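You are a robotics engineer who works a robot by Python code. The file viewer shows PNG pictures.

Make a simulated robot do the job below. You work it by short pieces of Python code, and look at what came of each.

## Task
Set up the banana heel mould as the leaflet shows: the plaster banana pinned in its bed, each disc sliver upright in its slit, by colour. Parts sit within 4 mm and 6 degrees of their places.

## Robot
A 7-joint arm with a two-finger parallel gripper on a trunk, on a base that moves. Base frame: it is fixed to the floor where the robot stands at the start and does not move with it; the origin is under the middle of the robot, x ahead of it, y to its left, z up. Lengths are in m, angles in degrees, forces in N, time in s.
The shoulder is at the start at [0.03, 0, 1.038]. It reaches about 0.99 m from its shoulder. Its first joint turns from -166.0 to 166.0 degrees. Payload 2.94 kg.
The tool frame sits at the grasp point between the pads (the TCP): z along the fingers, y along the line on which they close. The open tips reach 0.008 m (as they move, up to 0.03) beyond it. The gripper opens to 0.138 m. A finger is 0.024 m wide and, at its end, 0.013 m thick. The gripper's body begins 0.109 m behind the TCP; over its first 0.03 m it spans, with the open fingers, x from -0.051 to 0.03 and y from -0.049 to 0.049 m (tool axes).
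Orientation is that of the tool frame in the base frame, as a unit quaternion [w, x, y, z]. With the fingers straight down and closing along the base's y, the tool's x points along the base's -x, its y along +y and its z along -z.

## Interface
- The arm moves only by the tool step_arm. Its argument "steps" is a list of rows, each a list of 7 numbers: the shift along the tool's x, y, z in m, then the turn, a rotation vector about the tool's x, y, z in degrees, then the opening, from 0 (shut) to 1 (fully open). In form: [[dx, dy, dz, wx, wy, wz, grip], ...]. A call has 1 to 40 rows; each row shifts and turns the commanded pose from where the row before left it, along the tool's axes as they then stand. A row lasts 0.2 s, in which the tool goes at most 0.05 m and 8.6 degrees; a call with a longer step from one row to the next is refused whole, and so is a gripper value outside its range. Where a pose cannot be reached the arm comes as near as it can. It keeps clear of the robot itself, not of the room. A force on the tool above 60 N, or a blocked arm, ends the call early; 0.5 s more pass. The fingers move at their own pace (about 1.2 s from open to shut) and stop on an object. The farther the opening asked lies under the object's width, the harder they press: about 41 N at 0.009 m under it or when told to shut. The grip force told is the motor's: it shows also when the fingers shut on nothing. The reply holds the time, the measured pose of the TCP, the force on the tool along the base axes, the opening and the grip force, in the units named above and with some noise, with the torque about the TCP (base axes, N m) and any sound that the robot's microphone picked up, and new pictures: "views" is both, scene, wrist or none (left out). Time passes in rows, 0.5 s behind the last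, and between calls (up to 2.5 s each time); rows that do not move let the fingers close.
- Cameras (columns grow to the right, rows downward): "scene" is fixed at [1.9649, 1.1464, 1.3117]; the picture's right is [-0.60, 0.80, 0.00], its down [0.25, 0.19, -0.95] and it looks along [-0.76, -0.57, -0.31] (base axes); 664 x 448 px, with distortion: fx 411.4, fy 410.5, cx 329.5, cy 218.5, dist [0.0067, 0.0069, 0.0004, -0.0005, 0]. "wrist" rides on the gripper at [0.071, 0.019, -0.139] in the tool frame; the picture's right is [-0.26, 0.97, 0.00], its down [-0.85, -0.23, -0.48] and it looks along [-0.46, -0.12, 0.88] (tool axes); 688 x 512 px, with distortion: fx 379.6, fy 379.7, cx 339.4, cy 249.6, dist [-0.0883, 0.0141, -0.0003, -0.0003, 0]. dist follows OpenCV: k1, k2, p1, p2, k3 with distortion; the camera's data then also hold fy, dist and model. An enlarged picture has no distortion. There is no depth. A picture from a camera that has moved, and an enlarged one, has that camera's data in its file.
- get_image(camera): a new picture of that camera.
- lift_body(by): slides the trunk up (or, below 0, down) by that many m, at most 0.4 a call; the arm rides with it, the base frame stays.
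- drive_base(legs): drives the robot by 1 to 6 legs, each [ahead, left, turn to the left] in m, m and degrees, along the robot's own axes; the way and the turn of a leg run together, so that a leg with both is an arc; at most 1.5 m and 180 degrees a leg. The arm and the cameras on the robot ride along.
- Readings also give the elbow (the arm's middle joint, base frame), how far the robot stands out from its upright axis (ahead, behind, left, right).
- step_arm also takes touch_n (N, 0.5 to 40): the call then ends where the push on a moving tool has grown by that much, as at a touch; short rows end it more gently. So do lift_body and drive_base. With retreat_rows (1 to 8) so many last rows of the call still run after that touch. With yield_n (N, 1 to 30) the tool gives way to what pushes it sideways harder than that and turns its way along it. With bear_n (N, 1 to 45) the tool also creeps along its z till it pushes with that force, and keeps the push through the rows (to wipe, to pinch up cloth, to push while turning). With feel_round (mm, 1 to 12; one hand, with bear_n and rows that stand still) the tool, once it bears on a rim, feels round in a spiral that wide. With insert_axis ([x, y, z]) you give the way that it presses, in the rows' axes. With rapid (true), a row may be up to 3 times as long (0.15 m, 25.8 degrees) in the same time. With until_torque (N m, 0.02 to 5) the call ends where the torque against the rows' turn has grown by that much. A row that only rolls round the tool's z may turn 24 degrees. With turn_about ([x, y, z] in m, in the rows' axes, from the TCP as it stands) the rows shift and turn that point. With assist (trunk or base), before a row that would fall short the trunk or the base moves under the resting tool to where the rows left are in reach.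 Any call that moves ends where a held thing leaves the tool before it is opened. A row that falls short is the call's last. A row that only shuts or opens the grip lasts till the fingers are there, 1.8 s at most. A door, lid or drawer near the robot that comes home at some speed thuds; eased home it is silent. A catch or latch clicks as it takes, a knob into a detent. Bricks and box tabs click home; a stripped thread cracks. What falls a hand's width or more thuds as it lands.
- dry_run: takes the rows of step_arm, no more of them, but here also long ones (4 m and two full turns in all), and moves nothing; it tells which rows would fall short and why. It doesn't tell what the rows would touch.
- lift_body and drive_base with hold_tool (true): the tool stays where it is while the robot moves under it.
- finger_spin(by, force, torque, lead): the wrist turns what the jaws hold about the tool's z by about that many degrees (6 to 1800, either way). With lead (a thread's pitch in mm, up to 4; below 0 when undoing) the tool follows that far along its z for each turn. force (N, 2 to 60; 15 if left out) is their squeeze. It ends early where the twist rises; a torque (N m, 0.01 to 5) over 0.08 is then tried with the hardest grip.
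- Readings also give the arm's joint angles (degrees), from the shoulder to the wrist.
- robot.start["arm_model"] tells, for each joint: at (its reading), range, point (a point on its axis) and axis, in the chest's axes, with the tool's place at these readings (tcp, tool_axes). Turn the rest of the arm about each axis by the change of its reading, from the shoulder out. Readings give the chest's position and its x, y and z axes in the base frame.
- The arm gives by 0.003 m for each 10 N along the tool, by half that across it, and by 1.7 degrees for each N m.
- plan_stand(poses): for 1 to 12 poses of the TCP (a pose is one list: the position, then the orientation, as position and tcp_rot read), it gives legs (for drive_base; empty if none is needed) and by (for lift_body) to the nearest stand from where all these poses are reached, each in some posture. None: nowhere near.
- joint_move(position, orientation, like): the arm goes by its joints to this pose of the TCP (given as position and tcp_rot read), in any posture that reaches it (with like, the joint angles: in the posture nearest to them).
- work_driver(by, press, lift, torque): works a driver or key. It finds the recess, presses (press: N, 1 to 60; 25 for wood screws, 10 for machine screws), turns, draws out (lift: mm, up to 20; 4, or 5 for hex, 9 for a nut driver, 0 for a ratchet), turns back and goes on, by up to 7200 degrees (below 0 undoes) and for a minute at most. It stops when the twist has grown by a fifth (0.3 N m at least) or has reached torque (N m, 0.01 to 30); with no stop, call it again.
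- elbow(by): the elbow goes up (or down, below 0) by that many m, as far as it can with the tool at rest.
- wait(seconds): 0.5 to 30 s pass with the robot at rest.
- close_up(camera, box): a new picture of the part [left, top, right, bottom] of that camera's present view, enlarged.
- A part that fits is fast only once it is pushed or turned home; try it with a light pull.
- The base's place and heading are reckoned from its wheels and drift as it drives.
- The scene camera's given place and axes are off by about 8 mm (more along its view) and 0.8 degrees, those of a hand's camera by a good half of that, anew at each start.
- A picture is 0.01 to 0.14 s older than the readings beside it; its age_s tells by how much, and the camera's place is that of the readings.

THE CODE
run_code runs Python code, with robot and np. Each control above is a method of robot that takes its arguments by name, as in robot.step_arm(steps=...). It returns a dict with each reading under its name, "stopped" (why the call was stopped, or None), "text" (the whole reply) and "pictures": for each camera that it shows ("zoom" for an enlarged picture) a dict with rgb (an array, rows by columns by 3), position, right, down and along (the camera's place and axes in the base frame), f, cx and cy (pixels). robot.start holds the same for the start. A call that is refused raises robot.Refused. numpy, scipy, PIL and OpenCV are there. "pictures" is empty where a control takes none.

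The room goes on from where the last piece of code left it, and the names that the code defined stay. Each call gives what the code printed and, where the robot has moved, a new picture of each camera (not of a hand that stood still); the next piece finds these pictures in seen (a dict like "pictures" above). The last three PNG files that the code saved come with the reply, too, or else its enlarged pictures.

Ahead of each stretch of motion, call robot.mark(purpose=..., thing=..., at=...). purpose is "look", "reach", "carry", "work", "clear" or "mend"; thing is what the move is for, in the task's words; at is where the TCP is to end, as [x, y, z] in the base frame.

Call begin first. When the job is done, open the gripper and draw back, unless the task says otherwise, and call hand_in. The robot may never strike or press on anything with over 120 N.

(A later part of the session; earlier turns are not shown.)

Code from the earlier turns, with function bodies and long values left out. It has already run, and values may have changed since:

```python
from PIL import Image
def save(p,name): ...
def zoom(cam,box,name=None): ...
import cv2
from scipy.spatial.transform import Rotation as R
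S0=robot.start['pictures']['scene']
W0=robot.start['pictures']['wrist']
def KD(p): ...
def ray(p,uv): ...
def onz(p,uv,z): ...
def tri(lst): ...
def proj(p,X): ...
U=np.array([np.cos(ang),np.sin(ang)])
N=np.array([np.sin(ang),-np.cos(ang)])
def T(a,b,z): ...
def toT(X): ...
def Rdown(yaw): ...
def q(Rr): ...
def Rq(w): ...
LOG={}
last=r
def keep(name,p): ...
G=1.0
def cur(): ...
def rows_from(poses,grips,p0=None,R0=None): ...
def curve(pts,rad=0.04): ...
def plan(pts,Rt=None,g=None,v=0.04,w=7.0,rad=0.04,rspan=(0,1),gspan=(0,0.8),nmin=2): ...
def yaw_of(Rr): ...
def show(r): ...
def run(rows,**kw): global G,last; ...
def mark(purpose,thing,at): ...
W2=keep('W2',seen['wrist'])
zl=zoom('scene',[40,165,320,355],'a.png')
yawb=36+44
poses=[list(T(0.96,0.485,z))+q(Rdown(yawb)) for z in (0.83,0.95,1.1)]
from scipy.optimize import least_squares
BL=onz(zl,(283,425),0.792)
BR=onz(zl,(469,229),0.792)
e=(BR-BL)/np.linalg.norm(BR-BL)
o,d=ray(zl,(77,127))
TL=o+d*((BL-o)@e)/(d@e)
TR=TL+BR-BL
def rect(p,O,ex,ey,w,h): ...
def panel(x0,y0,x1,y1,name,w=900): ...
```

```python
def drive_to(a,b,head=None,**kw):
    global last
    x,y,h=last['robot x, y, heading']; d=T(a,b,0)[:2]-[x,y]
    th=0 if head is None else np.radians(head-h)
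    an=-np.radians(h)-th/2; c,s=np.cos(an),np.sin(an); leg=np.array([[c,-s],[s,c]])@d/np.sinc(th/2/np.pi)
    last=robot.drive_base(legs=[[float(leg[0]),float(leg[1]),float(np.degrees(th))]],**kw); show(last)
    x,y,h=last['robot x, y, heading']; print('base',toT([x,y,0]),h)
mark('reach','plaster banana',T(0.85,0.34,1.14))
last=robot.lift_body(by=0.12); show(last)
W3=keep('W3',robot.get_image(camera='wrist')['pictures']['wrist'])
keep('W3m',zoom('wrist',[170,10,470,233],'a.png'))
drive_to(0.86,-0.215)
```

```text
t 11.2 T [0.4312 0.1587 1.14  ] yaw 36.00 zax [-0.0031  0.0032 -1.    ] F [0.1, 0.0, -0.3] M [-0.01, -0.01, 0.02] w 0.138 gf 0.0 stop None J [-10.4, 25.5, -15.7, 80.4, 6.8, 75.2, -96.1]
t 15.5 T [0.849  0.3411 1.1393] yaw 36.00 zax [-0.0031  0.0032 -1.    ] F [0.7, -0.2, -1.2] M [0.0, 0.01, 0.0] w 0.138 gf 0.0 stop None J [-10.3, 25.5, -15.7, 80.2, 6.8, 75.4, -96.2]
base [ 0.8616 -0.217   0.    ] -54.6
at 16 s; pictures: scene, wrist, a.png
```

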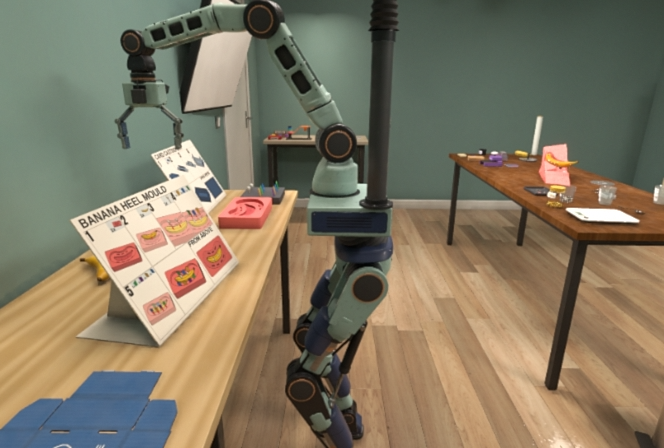

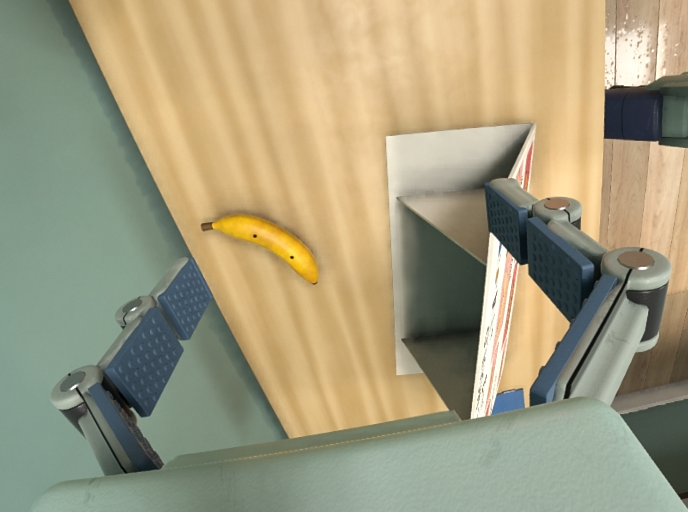

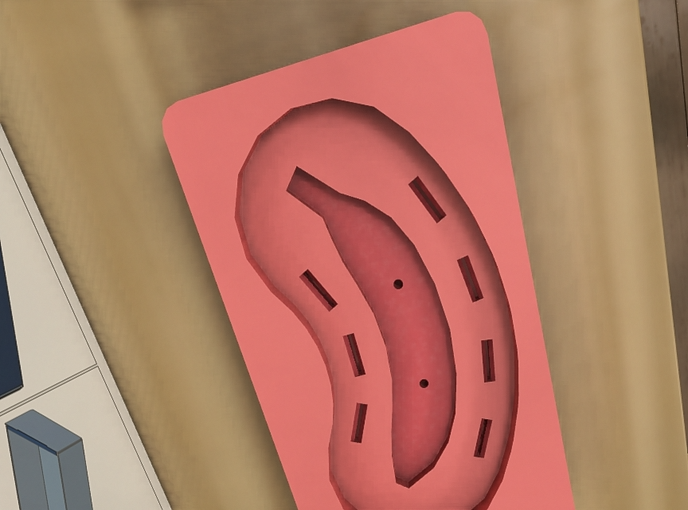

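```python
W4=keep('W4',seen['wrist']); S4=keep('S4',seen['scene'])
z=keep('W4b',zoom('wrist',[185,190,335,302],'a.png'))
for n,uv in dict(stem=(202,227),tip=(316,283),h1=(255,236),h2=(291.5,257.5)).items(): print(n,toT(onz(W4,uv,0.826 if n[0]=='h' else 0.808)))
print('wall',toT(onz(W4,(70,0),0.79)),toT(onz(W4,(288,437),0.79)))
A,B=LOG['W2m'],LOG['W3m']
for n,u,v in [('h1',(344,245.5),(398.5,284)),('h2',(369,341),(424,383.5)),('stemc',(241,130),(297,166.5)),('slit',(364.5,140.5),(418,177)),('slit2',(245.5,239),(300,276)),('rim',(276,59.5),(331,99))]:
    X,e=tri([(A,u),(B,v)]); print(n,toT(X),e)
keep('S4g',zoom('scene',[95,75,215,156],'b.png'));
```

```text
stem [0.9384 0.563  0.808 ]
tip [1.0682 0.4373 0.808 ]
h1 [0.9638 0.4899 0.826 ]
h2 [1.0081 0.4532 0.826 ]
wall [0.636  0.6041 0.79  ] [1.4283 0.6098 0.79  ]
h1 [0.4492 0.1558 0.7924] [0.0002597370771232534, 0.0002597370771232996]
h2 [0.5071 0.1555 0.8019] [0.0001583521329529742, 0.00015835213295298193]
stemc [0.3742 0.1899 0.8177] [0.00037373795382970003, 0.00037373795382972654]
slit [0.3987 0.1308 0.7788] [4.771053583996458e-05, 4.7710535839887485e-05]
slit2 [0.4271 0.2063 0.8112] [0.0003029436070374499, 0.0003029436070374443]
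rim [0.3502 0.1621 0.8465] [0.0005461554347955748, 0.0005461554347959856]
at 16 s; pictures: a.png, b.png
```

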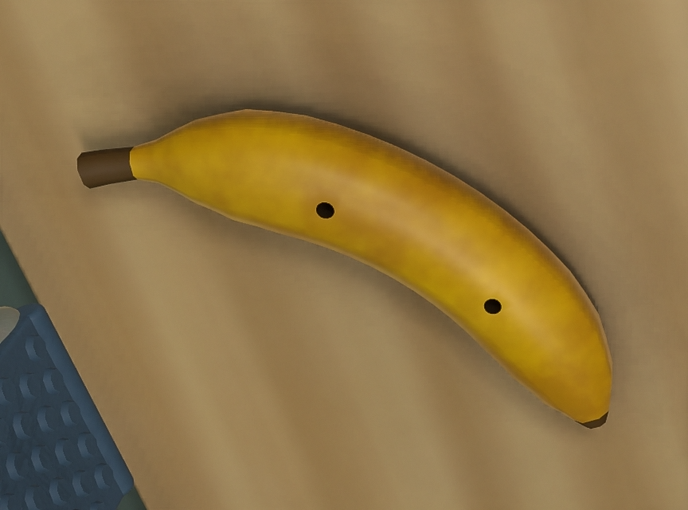

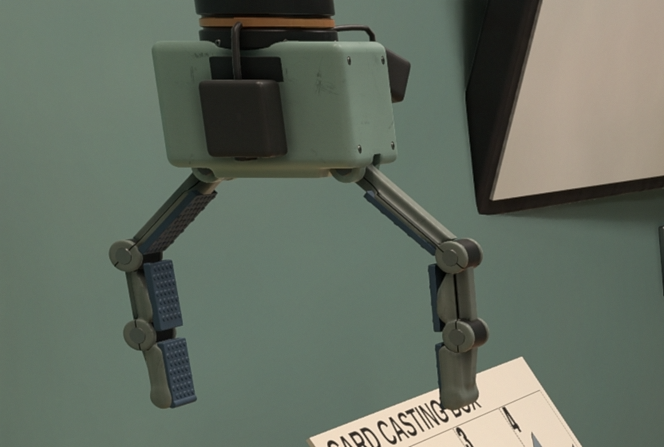

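```python
tg=T(0.986,0.4715,0.93)
rows=plan([T(0.97,0.46,1.07),tg],Rdown(75.6),g=0.068/0.138,rad=0.08,rspan=(0,0.85))
print(len(rows),robot.dry_run(steps=rows+[[0,0,0.1,0,0,0,0.5]])['text'])
mark('reach','plaster banana',T(0.986,0.4715,0.835))
run(rows)
```

```text
11 every row is in reach
t 18.2 T [0.9876 0.474  0.9303] yaw 75.46 zax [ 0.0021 -0.006  -1.    ] F [-0.3, 0.1, 0.2] M [0.02, 0.01, 0.02] w 0.0682 gf 0.0 stop None J [-12.6, 61.5, -3.0, 50.1, 2.6, 68.2, -119.8]
    {"joints allow a turn about the tool's z of": [310.0, -60.0]}
at 18 s; pictures: scene, wrist
```

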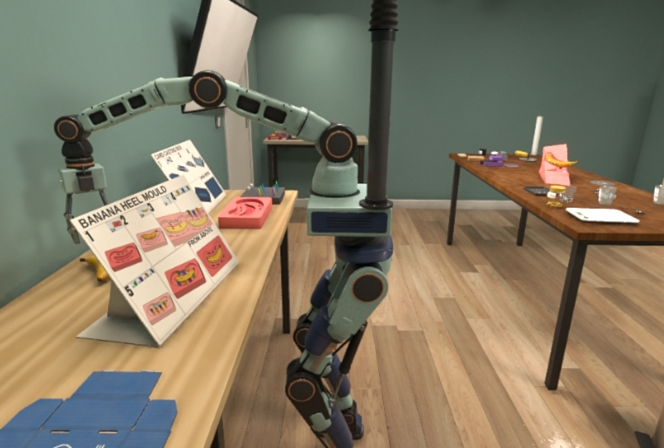

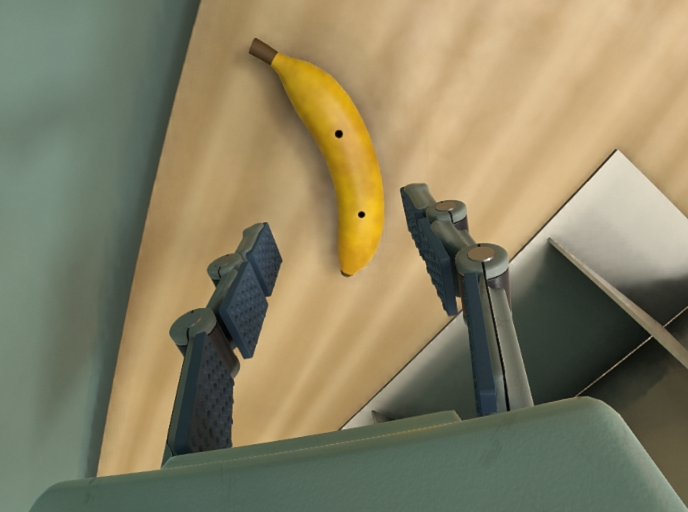

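```python
W5=keep('W5',seen['wrist']); S5=keep('S5',seen['scene'])
keep('W5b',zoom('wrist',[150,25,500,285],'a.png'))
keep('W5fl',zoom('wrist',[195,205,325,302],'b.png'))
keep('W5fr',zoom('wrist',[365,168,495,265],'c.png'));
```

```text
at 18 s; pictures: a.png, b.png, c.png
```

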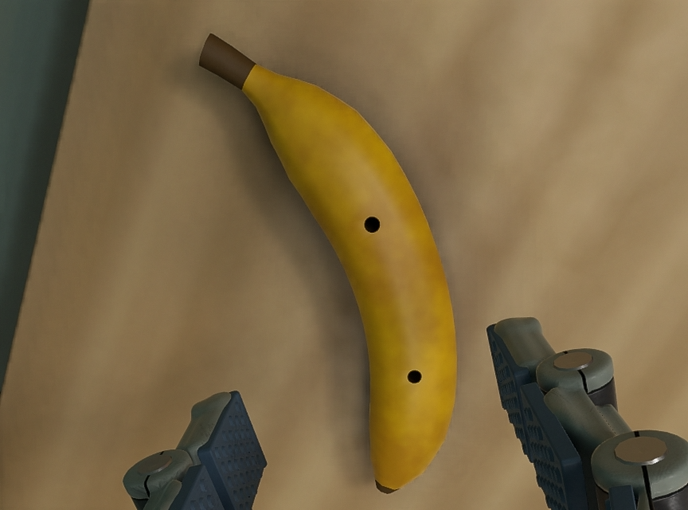

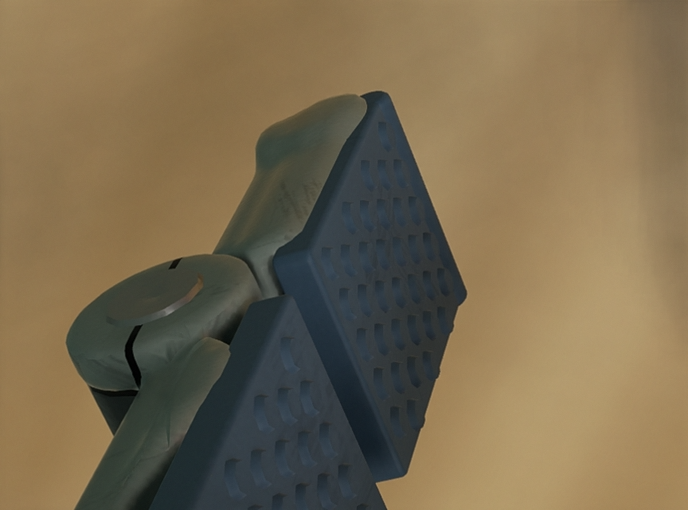

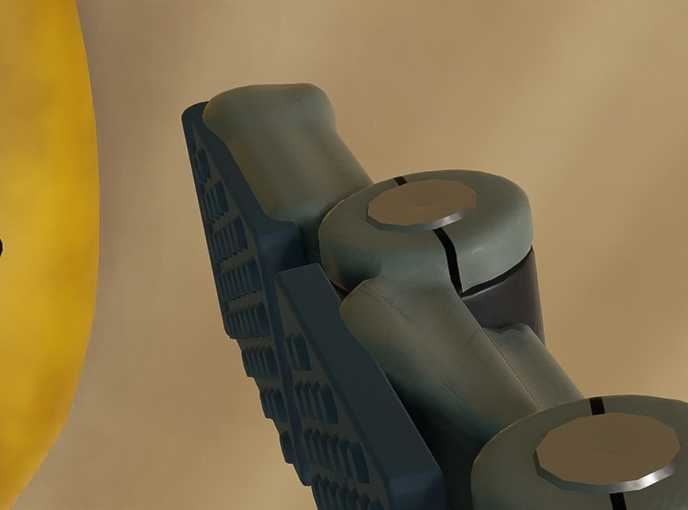

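```python
def camtool(p):
    Rt=Rq(p['rot']); Rc=np.array([p['right'],p['down'],p['along']]).T
    return Rt.inv().apply(np.array(p['position'])-p['tcp']), Rt.inv()*R.from_matrix(Rc)
for n in ['W1','W2','W3','W4','W5','W5b']:
    t,Rc=camtool(LOG[n]); print(n,t,Rc.as_rotvec(degrees=True))
for n,u,v in [('h1',(325,210),(372,224.5)),('h2',(492.5,306),(414.5,376.5)),('stem',(81,170),(204.5,49)),('stem2',(132,163),(249,77)),('tip',(598,424),(388,491))]:
    X,e=tri([(LOG['W4b'],u),(LOG['W5b'],v)]); print(n,toT(X),e)
for i in range(3):
    rr=robot.get_image(camera='wrist'); print(rr.keys()); p=rr['pictures']['wrist']; print(p['position'],p['right'],p['along'],rr.get('position'),rr.get('tcp_rot'))
```

```text
W1 [ 0.0715  0.0186 -0.1386] [-20.0657 -26.0533 102.7195]
W2 [ 0.0714  0.0189 -0.1394] [-19.9065 -26.019  102.7809]
W3 [ 0.0727  0.0213 -0.1385] [-19.8858 -26.155  102.7462]
W4 [ 0.0718  0.0196 -0.1411] [-19.7276 -26.1754 102.8288]
W5 [ 0.0717  0.0209 -0.1402] [-19.8862 -25.9387 102.7716]
W5b [ 0.0717  0.0209 -0.1402] [-19.8862 -25.9387 102.7716]
h1 [0.9604 0.4855 0.837 ] [0.001200221113282833, 0.0012002211132830865]
h2 [1.0032 0.4495 0.8364] [0.00034135998929872265, 0.0003413599892987438]
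stem [0.9353 0.5538 0.8236] [0.002720187820979895, 0.002720187820979956]
stem2 [0.937  0.5385 0.8239] [0.002438819735644341, 0.0024388197356444165]
tip [1.0585 0.4343 0.8244] [0.0004858086859720665, 0.0004858086859716337]
dict_keys(['stopped', 'text', 'taken', 'pictures'])
[ 1.4691 -0.0633  1.0708] [-0.8684  0.4959 -0.0042] [ 0.2369  0.4075 -0.882 ] None None
dict_keys(['stopped', 'text', 'taken', 'pictures'])
[ 1.4691 -0.0633  1.0708] [-0.8684  0.4959 -0.0042] [ 0.2369  0.4075 -0.882 ] None None
dict_keys(['stopped', 'text', 'taken', 'pictures'])
[ 1.4691 -0.0633  1.0708] [-0.8684  0.4959 -0.0042] [ 0.2369  0.4075 -0.882 ] None None
at 18 s; pictures: none, as the robot has not moved
```

```python
for n in ['W1','W2','W3','W4','W5']:
    p=LOG[n]; print(n,toT(p['position']),toT(p['tcp']),p['right'],p['along'])
print(W0['position'],robot.start['position'])
print(rr['text'], rr['taken'])
print(last['pictures'].keys())
print(LOG['W5']['position'].tolist(), p['position'].tolist())
print(last['text'])
```

```text
W1 [ 0.2265 -0.2163  1.1362] [ 0.2069 -0.1451  0.9976] [ 0.9377  0.3475 -0.0012] [ 0.1649 -0.4482 -0.8786]
W2 [0.3584 0.1398 1.1607] [0.4295 0.1578 1.021 ] [-0.3566  0.9342  0.0044] [ 0.4401  0.1722 -0.8812]
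W3 [0.3586 0.138  1.2786] [0.4312 0.1587 1.14  ] [-0.3548  0.935   0.0028] [ 0.4438  0.1711 -0.8796]
W4 [0.7772 0.3221 1.2805] [0.849  0.3411 1.1393] [-0.3533  0.9355  0.0011] [ 0.4436  0.1685 -0.8803]
W5 [0.9192 0.5026 1.0708] [0.9876 0.474  0.9303] [-0.8684  0.4959 -0.0042] [ 0.2369  0.4075 -0.882 ]
[ 0.1833 -0.2137  1.1365] [0.2563, -0.2327, 0.9974]
taken 
dict_keys([])
[1.4691, -0.0633, 1.0708] [1.4691, -0.0633, 1.0708]
time_s: 18.2
position: [1.5076, 0.0, 0.9303]
tcp_rot: [-0.001, -0.612, 0.791, -0.003]
ft_force: [-0.3, 0.1, 0.2]
ft_torque: [0.02, 0.01, 0.02]
width: 0.0682
grip_force: 0.0
joint angles: [-12.6, 61.5, -3.0, 50.1, 2.6, 68.2, -119.8]
elbow: [1.2632, 0.2379, 1.2999]
joints allow a turn about the tool's z of: [310.0, -60.0]
trunk travel left (down, up): [-0.379, 0.075]
robot x, y, heading: [0.9997, 0.4851, -54.6]
stands out: [0.744, 0.283, 0.283, 0.283]
chest position: [1.0006, 0.4852, 1.157]
chest axes: [[0.5791, -0.8153, -0.0001], [0.8153, 0.5791, 0.0], [0.0001, -0.0001, 1.0]]
at 18 s; pictures: none, as the robot has not moved
```

```python
ims=[]
for i in range(5):
    w=robot.wait(seconds=0.5); p=zoom('wrist',[150,25,500,285]); ims.append(p)
    g=p['rgb'].astype(float).sum(2); sub=(g[210:240,357:387]<120); yy,xx=np.nonzero(sub)
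    print(w['position'],w['tcp_rot'],w['ft_force'],p['position'],p['right'],p['along'],round(xx.mean()+357,2),round(yy.mean()+210,2),w['joint angles'])
print(T(0.986,0.4715,0.93))
```

```text
[1.5074, 0.0, 0.9307] [-0.001, -0.611, 0.791, -0.003] [-0.2, 0.3, 0.0] [ 1.4688 -0.0633  1.0712] [-0.8681  0.4963 -0.005 ] [ 0.2377  0.407  -0.882 ] 371.24 224.29 [-12.6, 61.5, -3.0, 50.2, 2.6, 68.1, -119.8]
[1.5074, 0.0, 0.9307] [-0.001, -0.612, 0.791, -0.003] [-0.3, -0.2, -0.4] [ 1.4688 -0.0632  1.0712] [-0.8681  0.4963 -0.0049] [ 0.2376  0.407  -0.882 ] 371.22 224.25 [-12.6, 61.5, -3.0, 50.2, 2.6, 68.1, -119.8]
[1.5074, 0.0, 0.9307] [-0.001, -0.611, 0.791, -0.003] [-1.0, -0.6, 0.4] [ 1.4688 -0.0632  1.0712] [-0.8681  0.4963 -0.0048] [ 0.2376  0.407  -0.882 ] 371.19 224.23 [-12.6, 61.5, -3.0, 50.2, 2.6, 68.2, -119.8]
[1.5074, 0.0, 0.9307] [-0.001, -0.611, 0.791, -0.003] [-0.9, -1.3, -0.1] [ 1.4688 -0.0632  1.0712] [-0.8681  0.4963 -0.0048] [ 0.2376  0.407  -0.882 ] 371.17 224.23 [-12.6, 61.5, -3.0, 50.2, 2.6, 68.2, -119.8]
[1.5074, 0.0, 0.9307] [-0.001, -0.611, 0.791, -0.003] [0.0, -0.2, -0.9] [ 1.4688 -0.0632  1.0712] [-0.8681  0.4963 -0.0048] [ 0.2376  0.407  -0.882 ] 371.22 224.25 [-12.6, 61.5, -3.0, 50.2, 2.6, 68.2, -119.8]
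[1.5048 0.0011 0.93  ]
at 21 s; pictures: scene, wrist, 059_zoom.png, 061_zoom.png, 063_zoom.png
```

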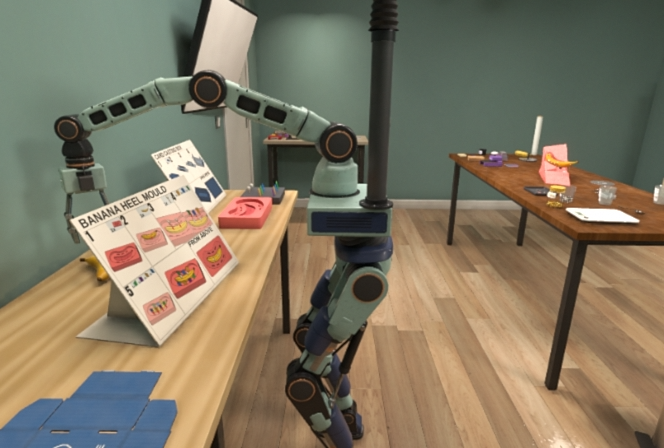

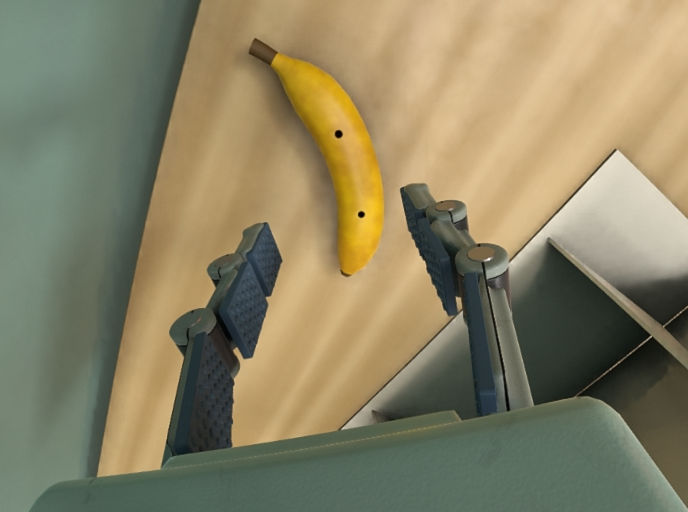

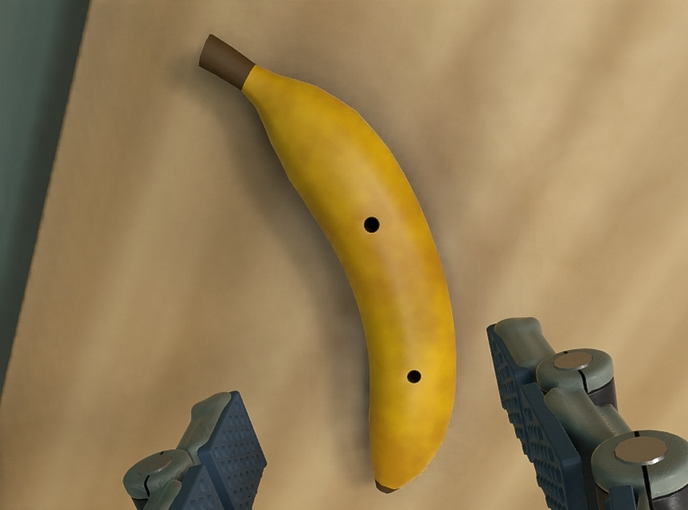

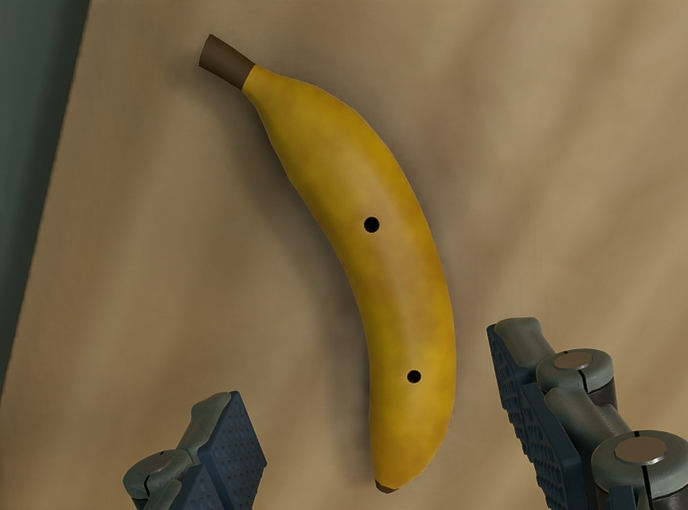

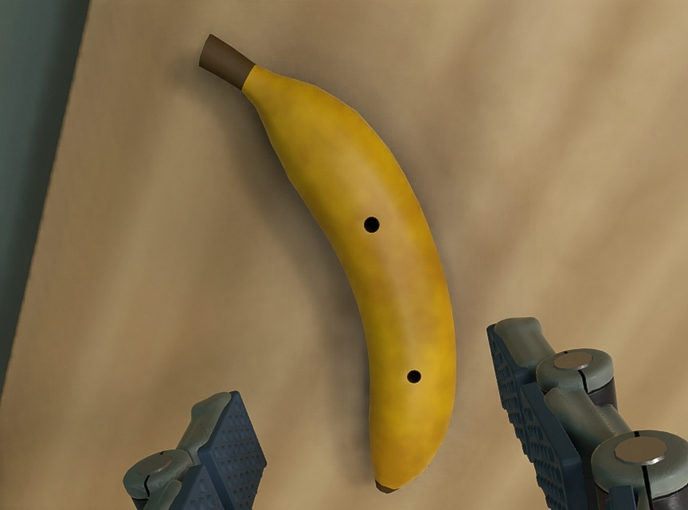

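```python
last=w
ts=[camtool(LOG[n]) for n in ['W1','W2','W3','W4','W5']]
t_nom=np.array([0.0714,0.019,-0.1392]); R_nom=R.concatenate([x[1] for x in ts]).mean()
print(R_nom.as_matrix().T)
def toolcam(p,t,Rc):
    m=Rc.as_matrix(); d={k:p[k] for k in ('f','fy','cx','cy','dist') if k in p}; d.update(position=t,right=m[:,0],down=m[:,1],along=m[:,2],rgb=p['rgb']); return d
def crop(p,box,s,name=None,pts=None):
    im=cv2.resize(p['rgb'][box[1]:box[3],box[0]:box[2]],None,fx=s,fy=s,interpolation=cv2.INTER_CUBIC)
    if pts is not None:
        for u in pts: cv2.drawMarker(im,(int(round((u[0]-box[0]+0.5)*s-0.5)),int(round((u[1]-box[1]+0.5)*s-0.5))),(255,0,0),cv2.MARKER_CROSS,9,1)
    if name: Image.fromarray(im).save(name)
    return im
def ony(c,uv,y):
    o,d=ray(c,uv); return o+d*(y-o[1])/d[1]
fl=toolcam(LOG['W5fl'],t_nom,R_nom); fr=toolcam(LOG['W5fr'],t_nom,R_nom); fo=toolcam(W2,t_nom,R_nom)
for uv in [(387,91),(468,297),(307,250),(405,477)]: print('L',ony(fl,uv,-0.0341))
for uv in [(181,110),(226,337),(256,237)]: print('R',ony(fr,uv,0.0341))
for uv in [(191.5,257),(213,296)]: print('Lo',ony(fo,uv,-0.069))
for uv in [(485,183),(490,230)]: print('Ro',ony(fo,uv,0.069))
crop(W0,[40,245,230,430],4,'a.png'); crop(W0,[470,165,680,330],4,'b.png');
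```

```text
[[-0.2625  0.9649  0.0004]
 [-0.8484 -0.2306 -0.4764]
 [-0.4596 -0.1254  0.8792]]
L [ 0.0081 -0.0341  0.027 ]
L [-0.0146 -0.0341  0.0268]
L [ 0.0098 -0.0341 -0.0063]
L [-0.0122 -0.0341 -0.0065]
R [-0.0115  0.0341  0.0791]
R [-0.0432  0.0341  0.0817]
R [-0.002   0.0341  0.0193]
Lo [ 0.0072 -0.069   0.0106]
Lo [-0.0161 -0.069   0.0116]
Ro [0.001 0.069 0.026]
Ro [-0.0233  0.069   0.0251]
at 21 s; pictures: a.png, b.png
```

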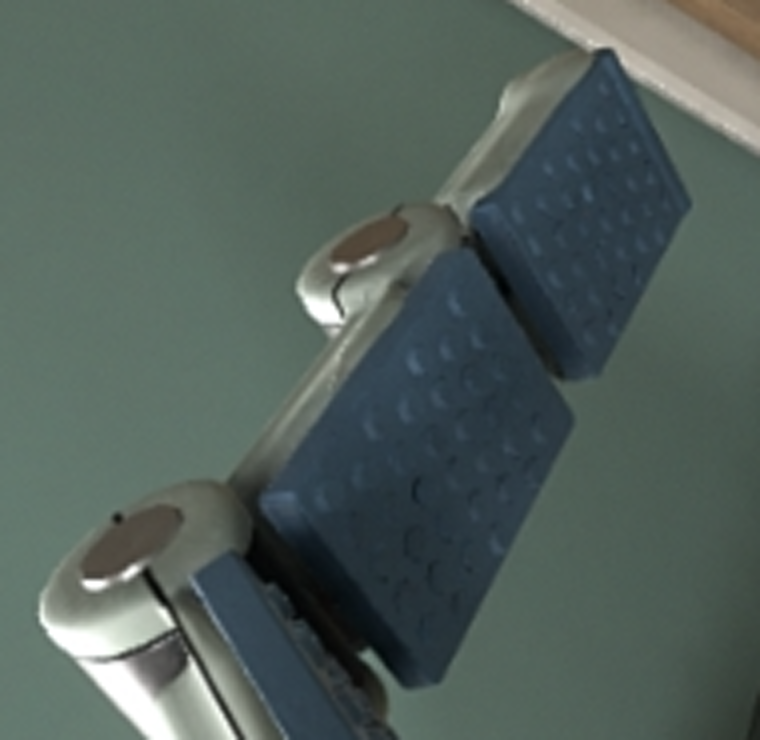

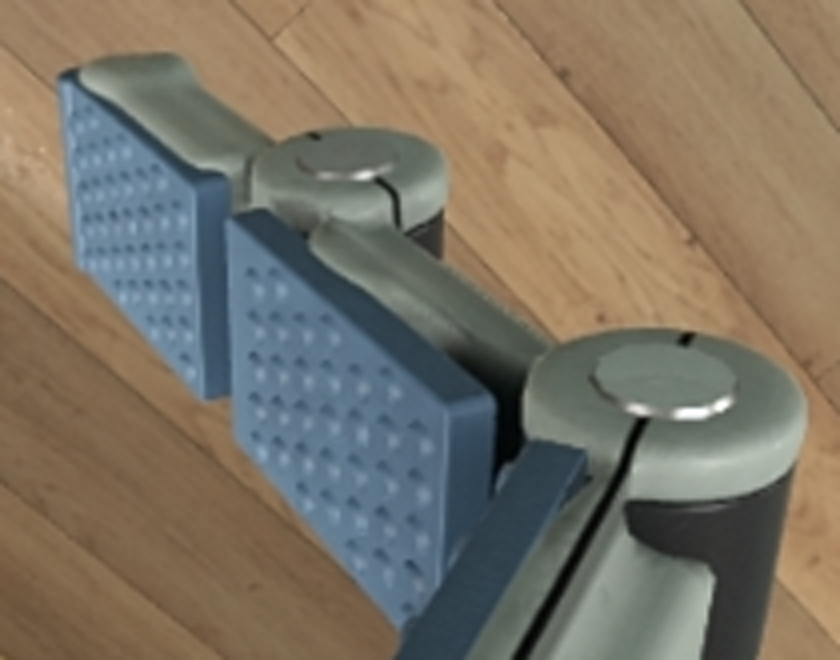

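```python
def cA(u,v): return (40+(u+.5)/4-.5,245+(v+.5)/4-.5)
def cB(u,v): return (470+(u+.5)/4-.5,165+(v+.5)/4-.5)
# (picture, state, feature, sx, sy, uv)
FO=[(W0,0,0,1,-1,cA(609,48)),(W0,0,0,-1,-1,cA(692,203)),(W0,0,1,1,-1,cA(490,203)),(W0,0,1,-1,-1,cA(597,378)),(W0,0,2,1,-1,cA(470,250)),(W0,0,2,-1,-1,cA(576,420)),(W0,0,3,1,-1,cA(293,493)),(W0,0,3,-1,-1,cA(438,685)),(W0,0,4,1,-1,cA(369,240)),(W0,0,5,1,-1,cA(131,543)),
(W0,0,0,1,1,cB(58,75)),(W0,0,0,-1,1,cB(77,265)),(W0,0,1,1,1,cB(197,183)),(W0,0,1,-1,1,cB(204,401)),(W0,0,2,1,1,cB(228,217)),(W0,0,2,-1,1,cB(234,445)),(W0,0,3,1,1,cB(450,408)),(W0,0,4,1,1,cB(347,156)),(W0,0,5,1,1,cB(664,377))]
L_,R_=LOG['W5fl'],LOG['W5fr']
FO+=[(L_,1,0,1,-1,(387,92)),(L_,1,0,-1,-1,(467,297)),(L_,1,1,1,-1,(307,250)),(L_,1,1,-1,-1,(405,477)),(L_,1,2,1,-1,(292,296)),(L_,1,4,1,-1,(153,296)),
(R_,1,0,1,1,(181,108)),(R_,1,0,-1,1,(226,337)),(R_,1,1,1,1,(256,237)),(R_,1,2,1,1,(277,273)),(R_,1,4,1,1,(421,203)),(R_,1,5,1,1,(608,449))]
def camx(x): return t_nom+x[:3]*1e-3, R.from_rotvec(x[3:6],degrees=True)*R_nom
F0=np.array([[11.5,69,8],[11.5,70,-25],[11.5,71,-30],[11.5,72,-62],[14,80,-28],[14,82,-68]],float)
def fres(x,y):
    t,Rc=camx(x); F=y[:18].reshape(6,3); st=np.vstack([[0,0,0],y[18:].reshape(-1,3)]); out=[]
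    for p,s,k,sx,sy,uv in FO:
        P=F[0]+R.from_euler('x',st[s,2],degrees=True).apply(F[k]-F[0])+[0,st[s,0],st[s,1]]
        out+=list((proj(toolcam(p,t,Rc),P*[sx,sy,1]*1e-3)[0]-uv)*380/p['f']/0.4)
    out+=[(F[0,1]-69)/0.7,(F[0,2]-7.7)/0.7,(st[1,0]+34.9)/0.2,st[1,2]/1.0]
    return out
def res(v): return np.r_[fres(v[:6],v[6:]),v[:3]/3,v[3:6]/0.35]
sol=least_squares(res,np.r_[np.zeros(6),F0.ravel(),-34.9,19,0]); v=sol.x
sd=np.sqrt(np.diag(np.linalg.inv(sol.jac.T@sol.jac)))
print(v[:6],sd[:6]); print(v[6:24].reshape(6,3),v[24:]); print(np.round(sol.fun,1))
CX=v[:6].copy(); FY=v[6:].copy()
```

```text
[ 6.0238  1.5409 -7.8746 -0.3842  0.2035 -0.1185] [0.5909 0.3552 1.1105 0.092  0.1684 0.0634]
[[ 11.8381  68.5178   8.1287]
 [ 11.8318  70.002  -23.3771]
 [ 11.6441  69.7269 -30.6138]
 [ 11.6484  70.8582 -62.9006]
 [ 12.9089  82.0239 -27.0717]
 [ 13.3195  82.6063 -67.1175]] [-34.7576  19.2695   0.2944]
[ 0.7 -0.6  0.   2.1  2.4  0.   0.4 -0.1 -1.2 -1.9  0.1  1.8 -0.2  0.7  0.6 -0.4  0.4  0.4 -0.6 -0.4  1.1 -0.2  0.5  0.9 -0.8 -0.1  1.1  1.  -0.1
  0.6  0.7 -2.4  0.1 -0.3  0.5 -0.3 -0.5 -0.1 -0.5 -1.  -0.2 -1.  -0.9  0.  -0.7  0.2 -0.6 -0.5 -0.  -0.8 -0.7  1.3 -0.7 -2.   1.1 -0.1 -2.   1.8
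 -0.1  0.5  0.4  0.7 -0.7  0.6  0.7  0.3  2.   0.5 -2.6 -1.1  0.6 -0.3]
at 21 s; pictures: none, as the robot has not moved
```

```python
def toolpose(p,wc=0.5):
    Rc=R.from_matrix(np.array([p['right'],p['down'],p['along']]).T); R1=Rc*R_nom.inv(); p1=np.array(p['position'])-R1.apply(t_nom)
    R2=Rq(p['rot']); p2=p['tcp']
    return wc*p1+(1-wc)*p2, R.concatenate([R1,R2]).mean([wc,1-wc])
def cc(p,x=None,pose=None,wc=0.5):
    if isinstance(p,str): p=LOG[p]
    t,Rc=camx(CX if x is None else x); pt,Rt=toolpose(p,wc) if pose is None else pose
    return toolcam(p,pt+Rt.apply(t),Rt*Rc)
for wc in (0,0.5,1):
  for n,u,v in [('h1',(325,210),(372,224.5)),('h2',(492.5,306),(414.5,376.5)),('stem2',(132,163),(249,77)),('tip',(598,424),(388,491))]:
    X,e=tri([(cc('W4b',wc=wc),u),(cc('W5b',wc=wc),v)]); print(wc,n,toT(X),np.round(e[0],4))
  X,e=tri([(cc('W4',wc=wc),(386.5,136.5)),(cc('W5',wc=wc),(617,150))]); print('plate',toT(X),e[0])
  for n,u,v in [('h1',(344,245.5),(398.5,284)),('h2',(369,341),(424,383.5)),('slit2',(245.5,239),(300,276))]:
    X,e=tri([(cc('W2m',wc=wc),u),(cc('W3m',wc=wc),v)]); print('  mould',n,toT(X),np.round(e[0],4))
print(toT(tri([(S0,(297.5,190.5)),(cc('W1'),(213,318))])[0]))
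```

```text
0 h1 [0.9597 0.4865 0.8242] 0.0003
0 h2 [1.0047 0.4482 0.8244] 0.0001
0 stem2 [0.9353 0.5429 0.8093] 0.0002
0 tip [1.063  0.4321 0.8118] 0.0001
plate [0.8832 0.2845 0.7957] 0.00031803728718097867
  mould h1 [0.4447 0.1526 0.7883] 0.0001
  mould h2 [0.5029 0.1521 0.8017] 0.0002
  mould slit2 [0.4229 0.2053 0.8032] 0.0002
0.5 h1 [0.9583 0.486  0.8275] 0.0003
0.5 h2 [1.003  0.4481 0.8275] 0.0002
0.5 stem2 [0.9339 0.542  0.8131] 0.0
0.5 tip [1.0608 0.4321 0.8149] 0.0004
plate [0.8824 0.285  0.7977] 0.00038869203324997043
  mould h1 [0.4422 0.1518 0.7986] 0.0003
  mould h2 [0.5004 0.1514 0.8078] 0.0002
  mould slit2 [0.4203 0.2026 0.8172] 0.0003
1 h1 [0.9568 0.4856 0.8309] 0.0002
1 h2 [1.0012 0.4479 0.8306] 0.0003
1 stem2 [0.9325 0.541  0.8168] 0.0002
1 tip [1.0586 0.4321 0.818 ] 0.0006
plate [0.8816 0.2855 0.7998] 0.00045910750512137744
  mould h1 [0.4398 0.151  0.8087] 0.0006
  mould h2 [0.4979 0.1508 0.8139] 0.0006
  mould slit2 [0.4176 0.1998 0.8316] 0.0005
[ 0.0157 -0.0009  0.7973]
at 21 s; pictures: none, as the robot has not moved
```

```python
def topview(c,ctr,z,size=0.24,px=800,name=None,marks=None,asp=1.0):
    # picture: right = -a, down = -b (as the robot sees the table)
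    s=size/px; h=int(px*asp); O=T(ctr[0]+size/2,ctr[1]+size*asp/2,z)
    im=rect(c,O,-np.r_[U,0]*s,-np.r_[N,0]*s,px,h)
    for m in (marks if marks is not None else []):
        cv2.drawMarker(im,(int(round((ctr[0]+size/2-m[0])/s)),int(round((ctr[1]+size*asp/2-m[1])/s))),(0,0,255),cv2.MARKER_CROSS,11,1)
    if name: Image.fromarray(im).save(name)
    return im
def yellow(rgb):
    h=cv2.cvtColor(rgb,cv2.COLOR_RGB2HSV); return ((h[...,1]>175)&(h[...,0]>14)&(h[...,0]<32)&(h[...,2]>70))
ctr=T(0.9812,0.467,0.811); ex=Rdown(76.3).apply([-1,0,0]); ey=Rdown(76.3).apply([0,1,0])
for s in (-0.029,0,0.029):
  A=[];bb=[]
  for n in ('W4b','W5b'):
    c=cc(n,wc=0.3); m=yellow(c['rgb']); ys=np.linspace(-0.035,0.035,701)
    uv=proj(c,ctr+s*ex+ys[:,None]*ey); v=m[np.round(uv[:,1]).astype(int),np.round(uv[:,0]).astype(int)]
    cp=c['position']-ctr
    print(s,n,ys[v].min(),ys[v].max(),'cam y,z',cp@ey,cp[2])
a=topview(cc('W5b',wc=0.3),(0.99,0.48),0.811,0.2,600); b=topview(cc('W4b',wc=0.3),(0.99,0.48),0.811,0.2,600)
Image.fromarray(np.hstack([a,b])).save('a.png')
```

```text
-0.029 W4b -0.020200000000000003 0.020900000000000002 cam y,z 0.24698976442346574 0.47607730222629774
-0.029 W5b -0.018500000000000003 0.0175 cam y,z 0.013256515027153134 0.2670074321384043
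0 W4b -0.0164 0.022899999999999997 cam y,z 0.24698976442346574 0.47607730222629774
0 W5b -0.014400000000000003 0.0203 cam y,z 0.013256515027153134 0.2670074321384043
0.029 W4b -0.019700000000000002 0.0201 cam y,z 0.24698976442346574 0.47607730222629774
0.029 W5b -0.0175 0.017599999999999998 cam y,z 0.013256515027153134 0.2670074321384043
at 21 s; pictures: a.png
```

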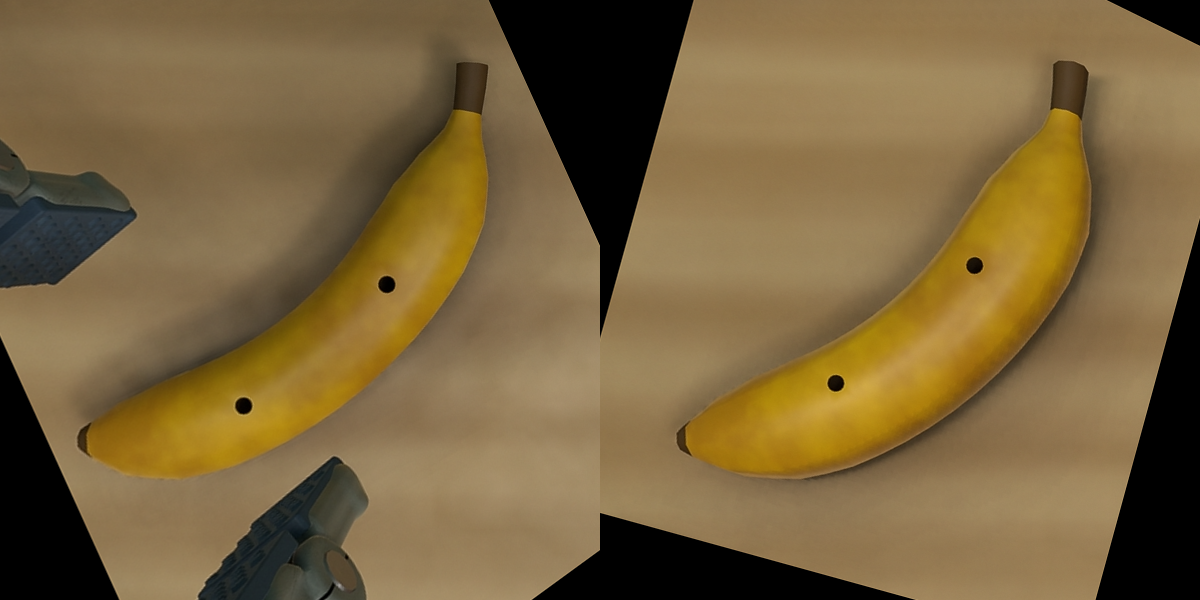

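```python
POSE=None
def cur(): return POSE if POSE is not None else (np.array(last['position'],float),Rq(last['tcp_rot']))
HIST=[]
def run(rows,name=None,**kw):
    global last,G,POSE
    last=robot.step_arm(steps=rows,**kw); G=rows[-1][6]; show(last); HIST.append((rows,kw,{k:v for k,v in last.items() if k!='pictures'}))
    POSE=None
    if name: snap(name)
    return last
def snap(name):
    global POSE
    p=keep(name,robot.get_image(camera='wrist')['pictures']['wrist']); p['h']=len(HIST); POSE=toolpose(p,0.5); return p
POSE=toolpose(LOG['W5'],0.3)
tg=ctr+0.003*ey; tg[2]=0.836
rows=plan([tg],Rdown(76.3),g=0.056/0.138,v=0.025,rspan=(0,0.7))
run(rows,'W6')
keep('W6b',zoom('wrist',[130,20,560,340],'a.png'));
```

```text
t 22.5 T [0.977  0.4637 0.8374] yaw 76.44 zax [ 0.001   0.0084 -1.    ] F [-0.9, -0.4, 0.2] M [-0.02, 0.0, -0.01] w 0.0564 gf 0.0 stop None J [-12.4, 68.0, -4.0, 53.4, 4.8, 59.1, -122.7]
    {"joints allow a turn about the tool's z of": [310.0, -60.0]}
at 22 s; pictures: scene, wrist, a.png
```

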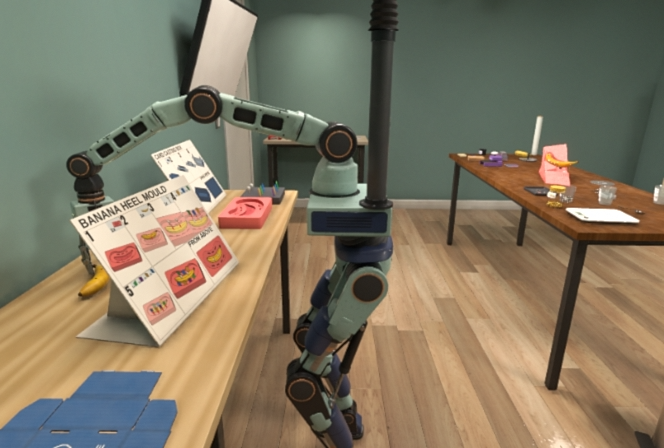

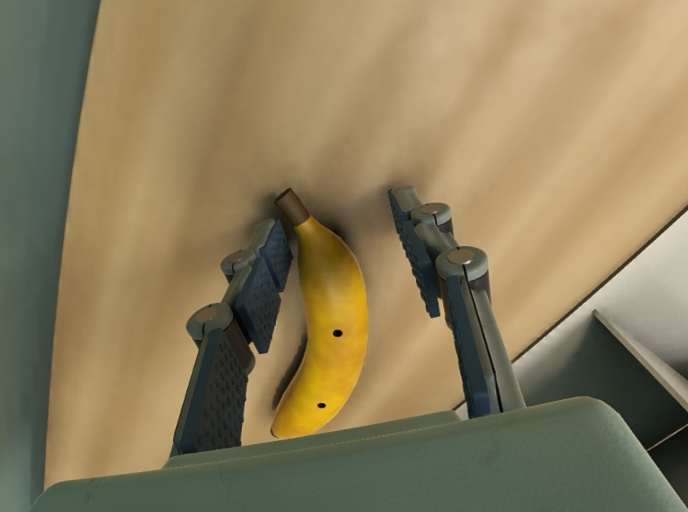

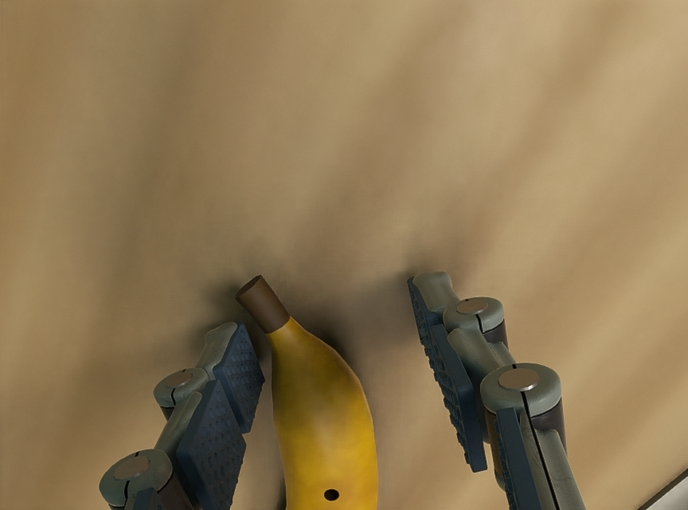

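```python
print(last['text'])
z0=keep('W6c',zoom('wrist',[150,175,510,443]))
last=robot.wait(seconds=1.0); snap('W7')
z=keep('W7b',zoom('wrist',[150,175,510,443],'a.png'))
from scipy import ndimage as ndi
def darkblobs(p,thr=70,amin=20,amax=3000):
    g=p['rgb'].astype(float).sum(2); lab,n=ndi.label(g<thr); out=[]
    for i in range(1,n+1):
        yy,xx=np.nonzero(lab==i)
        if amin<len(xx)<amax: out.append((round(xx.mean(),2),round(yy.mean(),2),len(xx)))
    return out
def blob(p,uv,r=14):
    x0,y0=int(uv[0])-r,int(uv[1])-r; g=p['rgb'][y0:y0+2*r+1,x0:x0+2*r+1].astype(float).sum(2)
    bg=np.median(np.r_[g[0],g[-1],g[:,0],g[:,-1]]); lo=g.min(); w=np.clip((bg*0.7+lo*0.3-g)/((bg-lo)*0.4),0,1)
    yy,xx=np.mgrid[:2*r+1,:2*r+1]; return (x0+(w*xx).sum()/w.sum(),y0+(w*yy).sum()/w.sum())
print(darkblobs(z0,90),darkblobs(z,90))
zoom('scene',[55,245,145,310],'b.png');
```

```text
time_s: 22.5
position: [1.493, 0.0021, 0.8374]
tcp_rot: [0.003, -0.619, 0.786, 0.003]
ft_force: [-0.9, -0.4, 0.2]
ft_torque: [-0.02, 0.0, -0.01]
width: 0.0564
grip_force: 0.0
joint angles: [-12.4, 68.0, -4.0, 53.4, 4.8, 59.1, -122.7]
elbow: [1.271, 0.2235, 1.262]
joints allow a turn about the tool's z of: [310.0, -60.0]
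trunk travel left (down, up): [-0.379, 0.075]
robot x, y, heading: [0.9997, 0.4851, -54.6]
stands out: [0.737, 0.283, 0.283, 0.283]
chest position: [1.0006, 0.4852, 1.1575]
chest axes: [[0.5791, -0.8153, -0.0001], [0.8153, 0.5791, 0.0], [0.0, -0.0001, 1.0]]
[(np.float64(264.49), np.float64(105.28), 1550), (np.float64(489.52), np.float64(80.93), 95), (np.float64(538.3), np.float64(83.36), 53), (np.float64(356.39), np.float64(106.0), 456), (np.float64(289.55), np.float64(141.08), 294), (np.float64(494.11), np.float64(135.81), 36), (np.float64(532.91), np.float64(184.07), 1941), (np.float64(580.81), np.float64(137.05), 21), (np.float64(502.95), np.float64(156.67), 39), (np.float64(166.54), np.float64(174.35), 52), (np.float64(635.7), np.float64(322.14), 1109), (np.float64(509.46), np.float64(177.1), 48), (np.float64(243.79), np.float64(193.75), 252), (np.float64(161.24), np.float64(190.5), 94), (np.float64(513.08), np.float64(195.08), 36), (np.float64(585.72), np.float64(197.78), 46), (np.float64(610.33), np.float64(196.23), 30), (np.float64(505.21), np.float64(198.25), 24), (np.float64(510.62), np.float64(204.08), 26), (np.float64(516.34), np.float64(212.21), 38), (np.float64(516.42), np.float64(224.17), 52), (np.float64(558.14), np.float64(219.71), 21), (np.float64(182.0), np.float64(274.13), 2367), (np.float64(568.77), np.float64(255.56), 141), (np.float64(522.41), np.float64(244.68), 22), (np.float64(576.35), np.float64(288.44), 119), (np.float64(106.1), np.float64(299.99), 175), (np.float64(225.53), np.float64(285.16), 38), (np.float64(217.04), np.float64(288.7), 23), (np.float64(358.78), np.float64(292.94), 181), (np.float64(274.74), np.float64(363.18), 1599), (np.float64(175.14), np.float64(307.27), 70), (np.float64(581.02), np.float64(308.95), 41), (np.float64(151.04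), np.float64(315.49), 47), (np.float64(587.82), np.float64(341.0), 252), (np.float64(142.14), np.float64(323.24), 42), (np.float64(160.37), np.float64(332.47), 49), (np.float64(151.64), np.float64(338.84), 69), (np.float64(169.3), np.float64(347.66), 61), (np.float64(143.23), np.float64(350.75), 44), (np.float64(161.42), np.float64(356.16), 67), (np.float64(133.27), np.float64(360.59), 41), (np.float64(178.27), np.float64(363.66), 64), (np.float64(152.79), np.float64(364.62), 71), (np.float64(170.97), np.float64(373.52), 58), (np.float64(600.41), np.float64(400.87), 429), (np.float64(144.23), np.float64(378.5), 56), (np.float64(162.56), np.float64(382.59), 59), (np.float64(133.83), np.float64(387.96), 69), (np.float64(179.84), np.float64(389.86), 44), (np.float64(154.43), np.float64(394.58), 65), (np.float64(172.35), np.float64(400.12), 60), (np.float64(123.31), np.float64(402.95), 42), (np.float64(144.87), np.float64(404.72), 90), (np.float64(164.42), np.float64(410.41), 80), (np.float64(614.1), np.float64(434.03), 152), (np.float64(134.3), np.float64(417.07), 92), (np.float64(154.36), np.float64(420.72), 39), (np.float64(173.74), np.float64(425.9), 50), (np.float64(328.93), np.float64(428.77), 114), (np.float64(145.78), np.float64(435.81), 90), (np.float64(123.94), np.float64(435.06), 65), (np.float64(608.05), np.float64(444.42), 197), (np.float64(135.56), np.float64(450.33), 117), (np.float64(111.69), np.float64(450.83), 64), (np.float64(123.94), np.float64(467.08), 100), (np.float64(147.04), np.float64(468.78), 101), (np.float64(111.47), np.float64(484.38), 127), (np.float64(168.8), np.float64(475.93), 30), (np.float64(49.73), np.float64(490.44), 45), (np.float64(136.43), np.float64(486.19), 94), (np.float64(158.51), np.float64(486.94), 80), (np.float64(96.35), np.float64(501.2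), 122), (np.float64(123.99), np.float64(502.95), 80), (np.float64(148.51), np.float64(504.21), 63), (np.float64(169.44), np.float64(503.97), 61)] [(np.float64(266.96), np.float64(30.0), 27), (np.float64(252.82), np.float64(42.37), 76), (np.float64(263.72), np.float64(73.83), 239), (np.float64(538.23), np.float64(83.15), 52), (np.float64(489.76), np.float64(80.93), 83), (np.float64(265.66), np.float64(106.56), 347), (np.float64(357.42), np.float64(104.76), 361), (np.float64(289.99), np.float64(138.77), 198), (np.float64(269.01), np.float64(153.46), 368), (np.float64(531.62), np.float64(180.84), 1662), (np.float64(494.54), np.float64(136.67), 24), (np.float64(503.0), np.float64(157.22), 32), (np.float64(166.54), np.float64(174.4), 50), (np.float64(635.67), np.float64(322.04), 1089), (np.float64(509.44), np.float64(177.16), 43), (np.float64(244.18), np.float64(194.86), 212), (np.float64(161.25), np.float64(190.54), 89), (np.float64(585.72), np.float64(198.42), 40), (np.float64(610.42), np.float64(196.15), 26), (np.float64(516.43), np.float64(212.5), 30), (np.float64(517.03), np.float64(224.38), 29), (np.float64(182.93), np.float64(271.89), 1949), (np.float64(567.57), np.float64(245.88), 42), (np.float64(569.14), np.float64(260.05), 21), (np.float64(571.81), np.float64(267.81), 27), (np.float64(106.44), np.float64(299.18), 156), (np.float64(575.75), np.float64(283.84), 44), (np.float64(359.08), np.float64(290.91), 178), (np.float64(275.96), np.float64(360.89), 1467), (np.float64(578.08), np.float64(298.69), 36), (np.float64(581.06), np.float64(309.56), 32), (np.float64(151.09), np.float64(316.35), 34), (np.float64(586.48), np.float64(330.12), 42), (np.float64(160.42), np.float64(333.17), 36), (np.float64(150.38), np.float64(335.83), 29), (np.float64(588.05), np.float64(343.9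), 59), (np.float64(152.81), np.float64(343.0), 21), (np.float64(143.44), np.float64(352.0), 27), (np.float64(161.37), np.float64(357.65), 46), (np.float64(591.94), np.float64(358.94), 52), (np.float64(178.04), np.float64(363.39), 54), (np.float64(152.82), np.float64(365.16), 57), (np.float64(170.72), np.float64(374.35), 40), (np.float64(598.13), np.float64(390.31), 202), (np.float64(144.31), np.float64(378.84), 49), (np.float64(161.94), np.float64(382.59), 32), (np.float64(133.98), np.float64(389.4), 48), (np.float64(154.33), np.float64(395.54), 48), (np.float64(179.42), np.float64(390.83), 24), (np.float64(144.51), np.float64(405.03), 70), (np.float64(172.41), np.float64(401.56), 39), (np.float64(123.48), np.float64(404.43), 23), (np.float64(164.28), np.float64(410.55), 74), (np.float64(604.76), np.float64(417.93), 148), (np.float64(134.27), np.float64(417.87), 78), (np.float64(614.48), np.float64(436.53), 113), (np.float64(173.51), np.float64(425.54), 37), (np.float64(329.41), np.float64(426.54), 112), (np.float64(145.55), np.float64(435.41), 78), (np.float64(124.1), np.float64(435.75), 52), (np.float64(608.07), np.float64(442.9), 162), (np.float64(135.85), np.float64(452.55), 78), (np.float64(111.97), np.float64(451.94), 36), (np.float64(146.91), np.float64(469.11), 89), (np.float64(123.85), np.float64(468.32), 72), (np.float64(158.32), np.float64(488.23), 62), (np.float64(49.86), np.float64(488.36), 22), (np.float64(136.63), np.float64(487.11), 75), (np.float64(111.99), np.float64(488.49), 67), (np.float64(96.11), np.float64(502.73), 94), (np.float64(169.26), np.float64(504.93), 43), (np.float64(148.35), np.float64(505.58), 40), (np.float64(124.89), np.float64(506.11), 44)]
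at 23 s; pictures: scene, wrist, a.png, b.png
```

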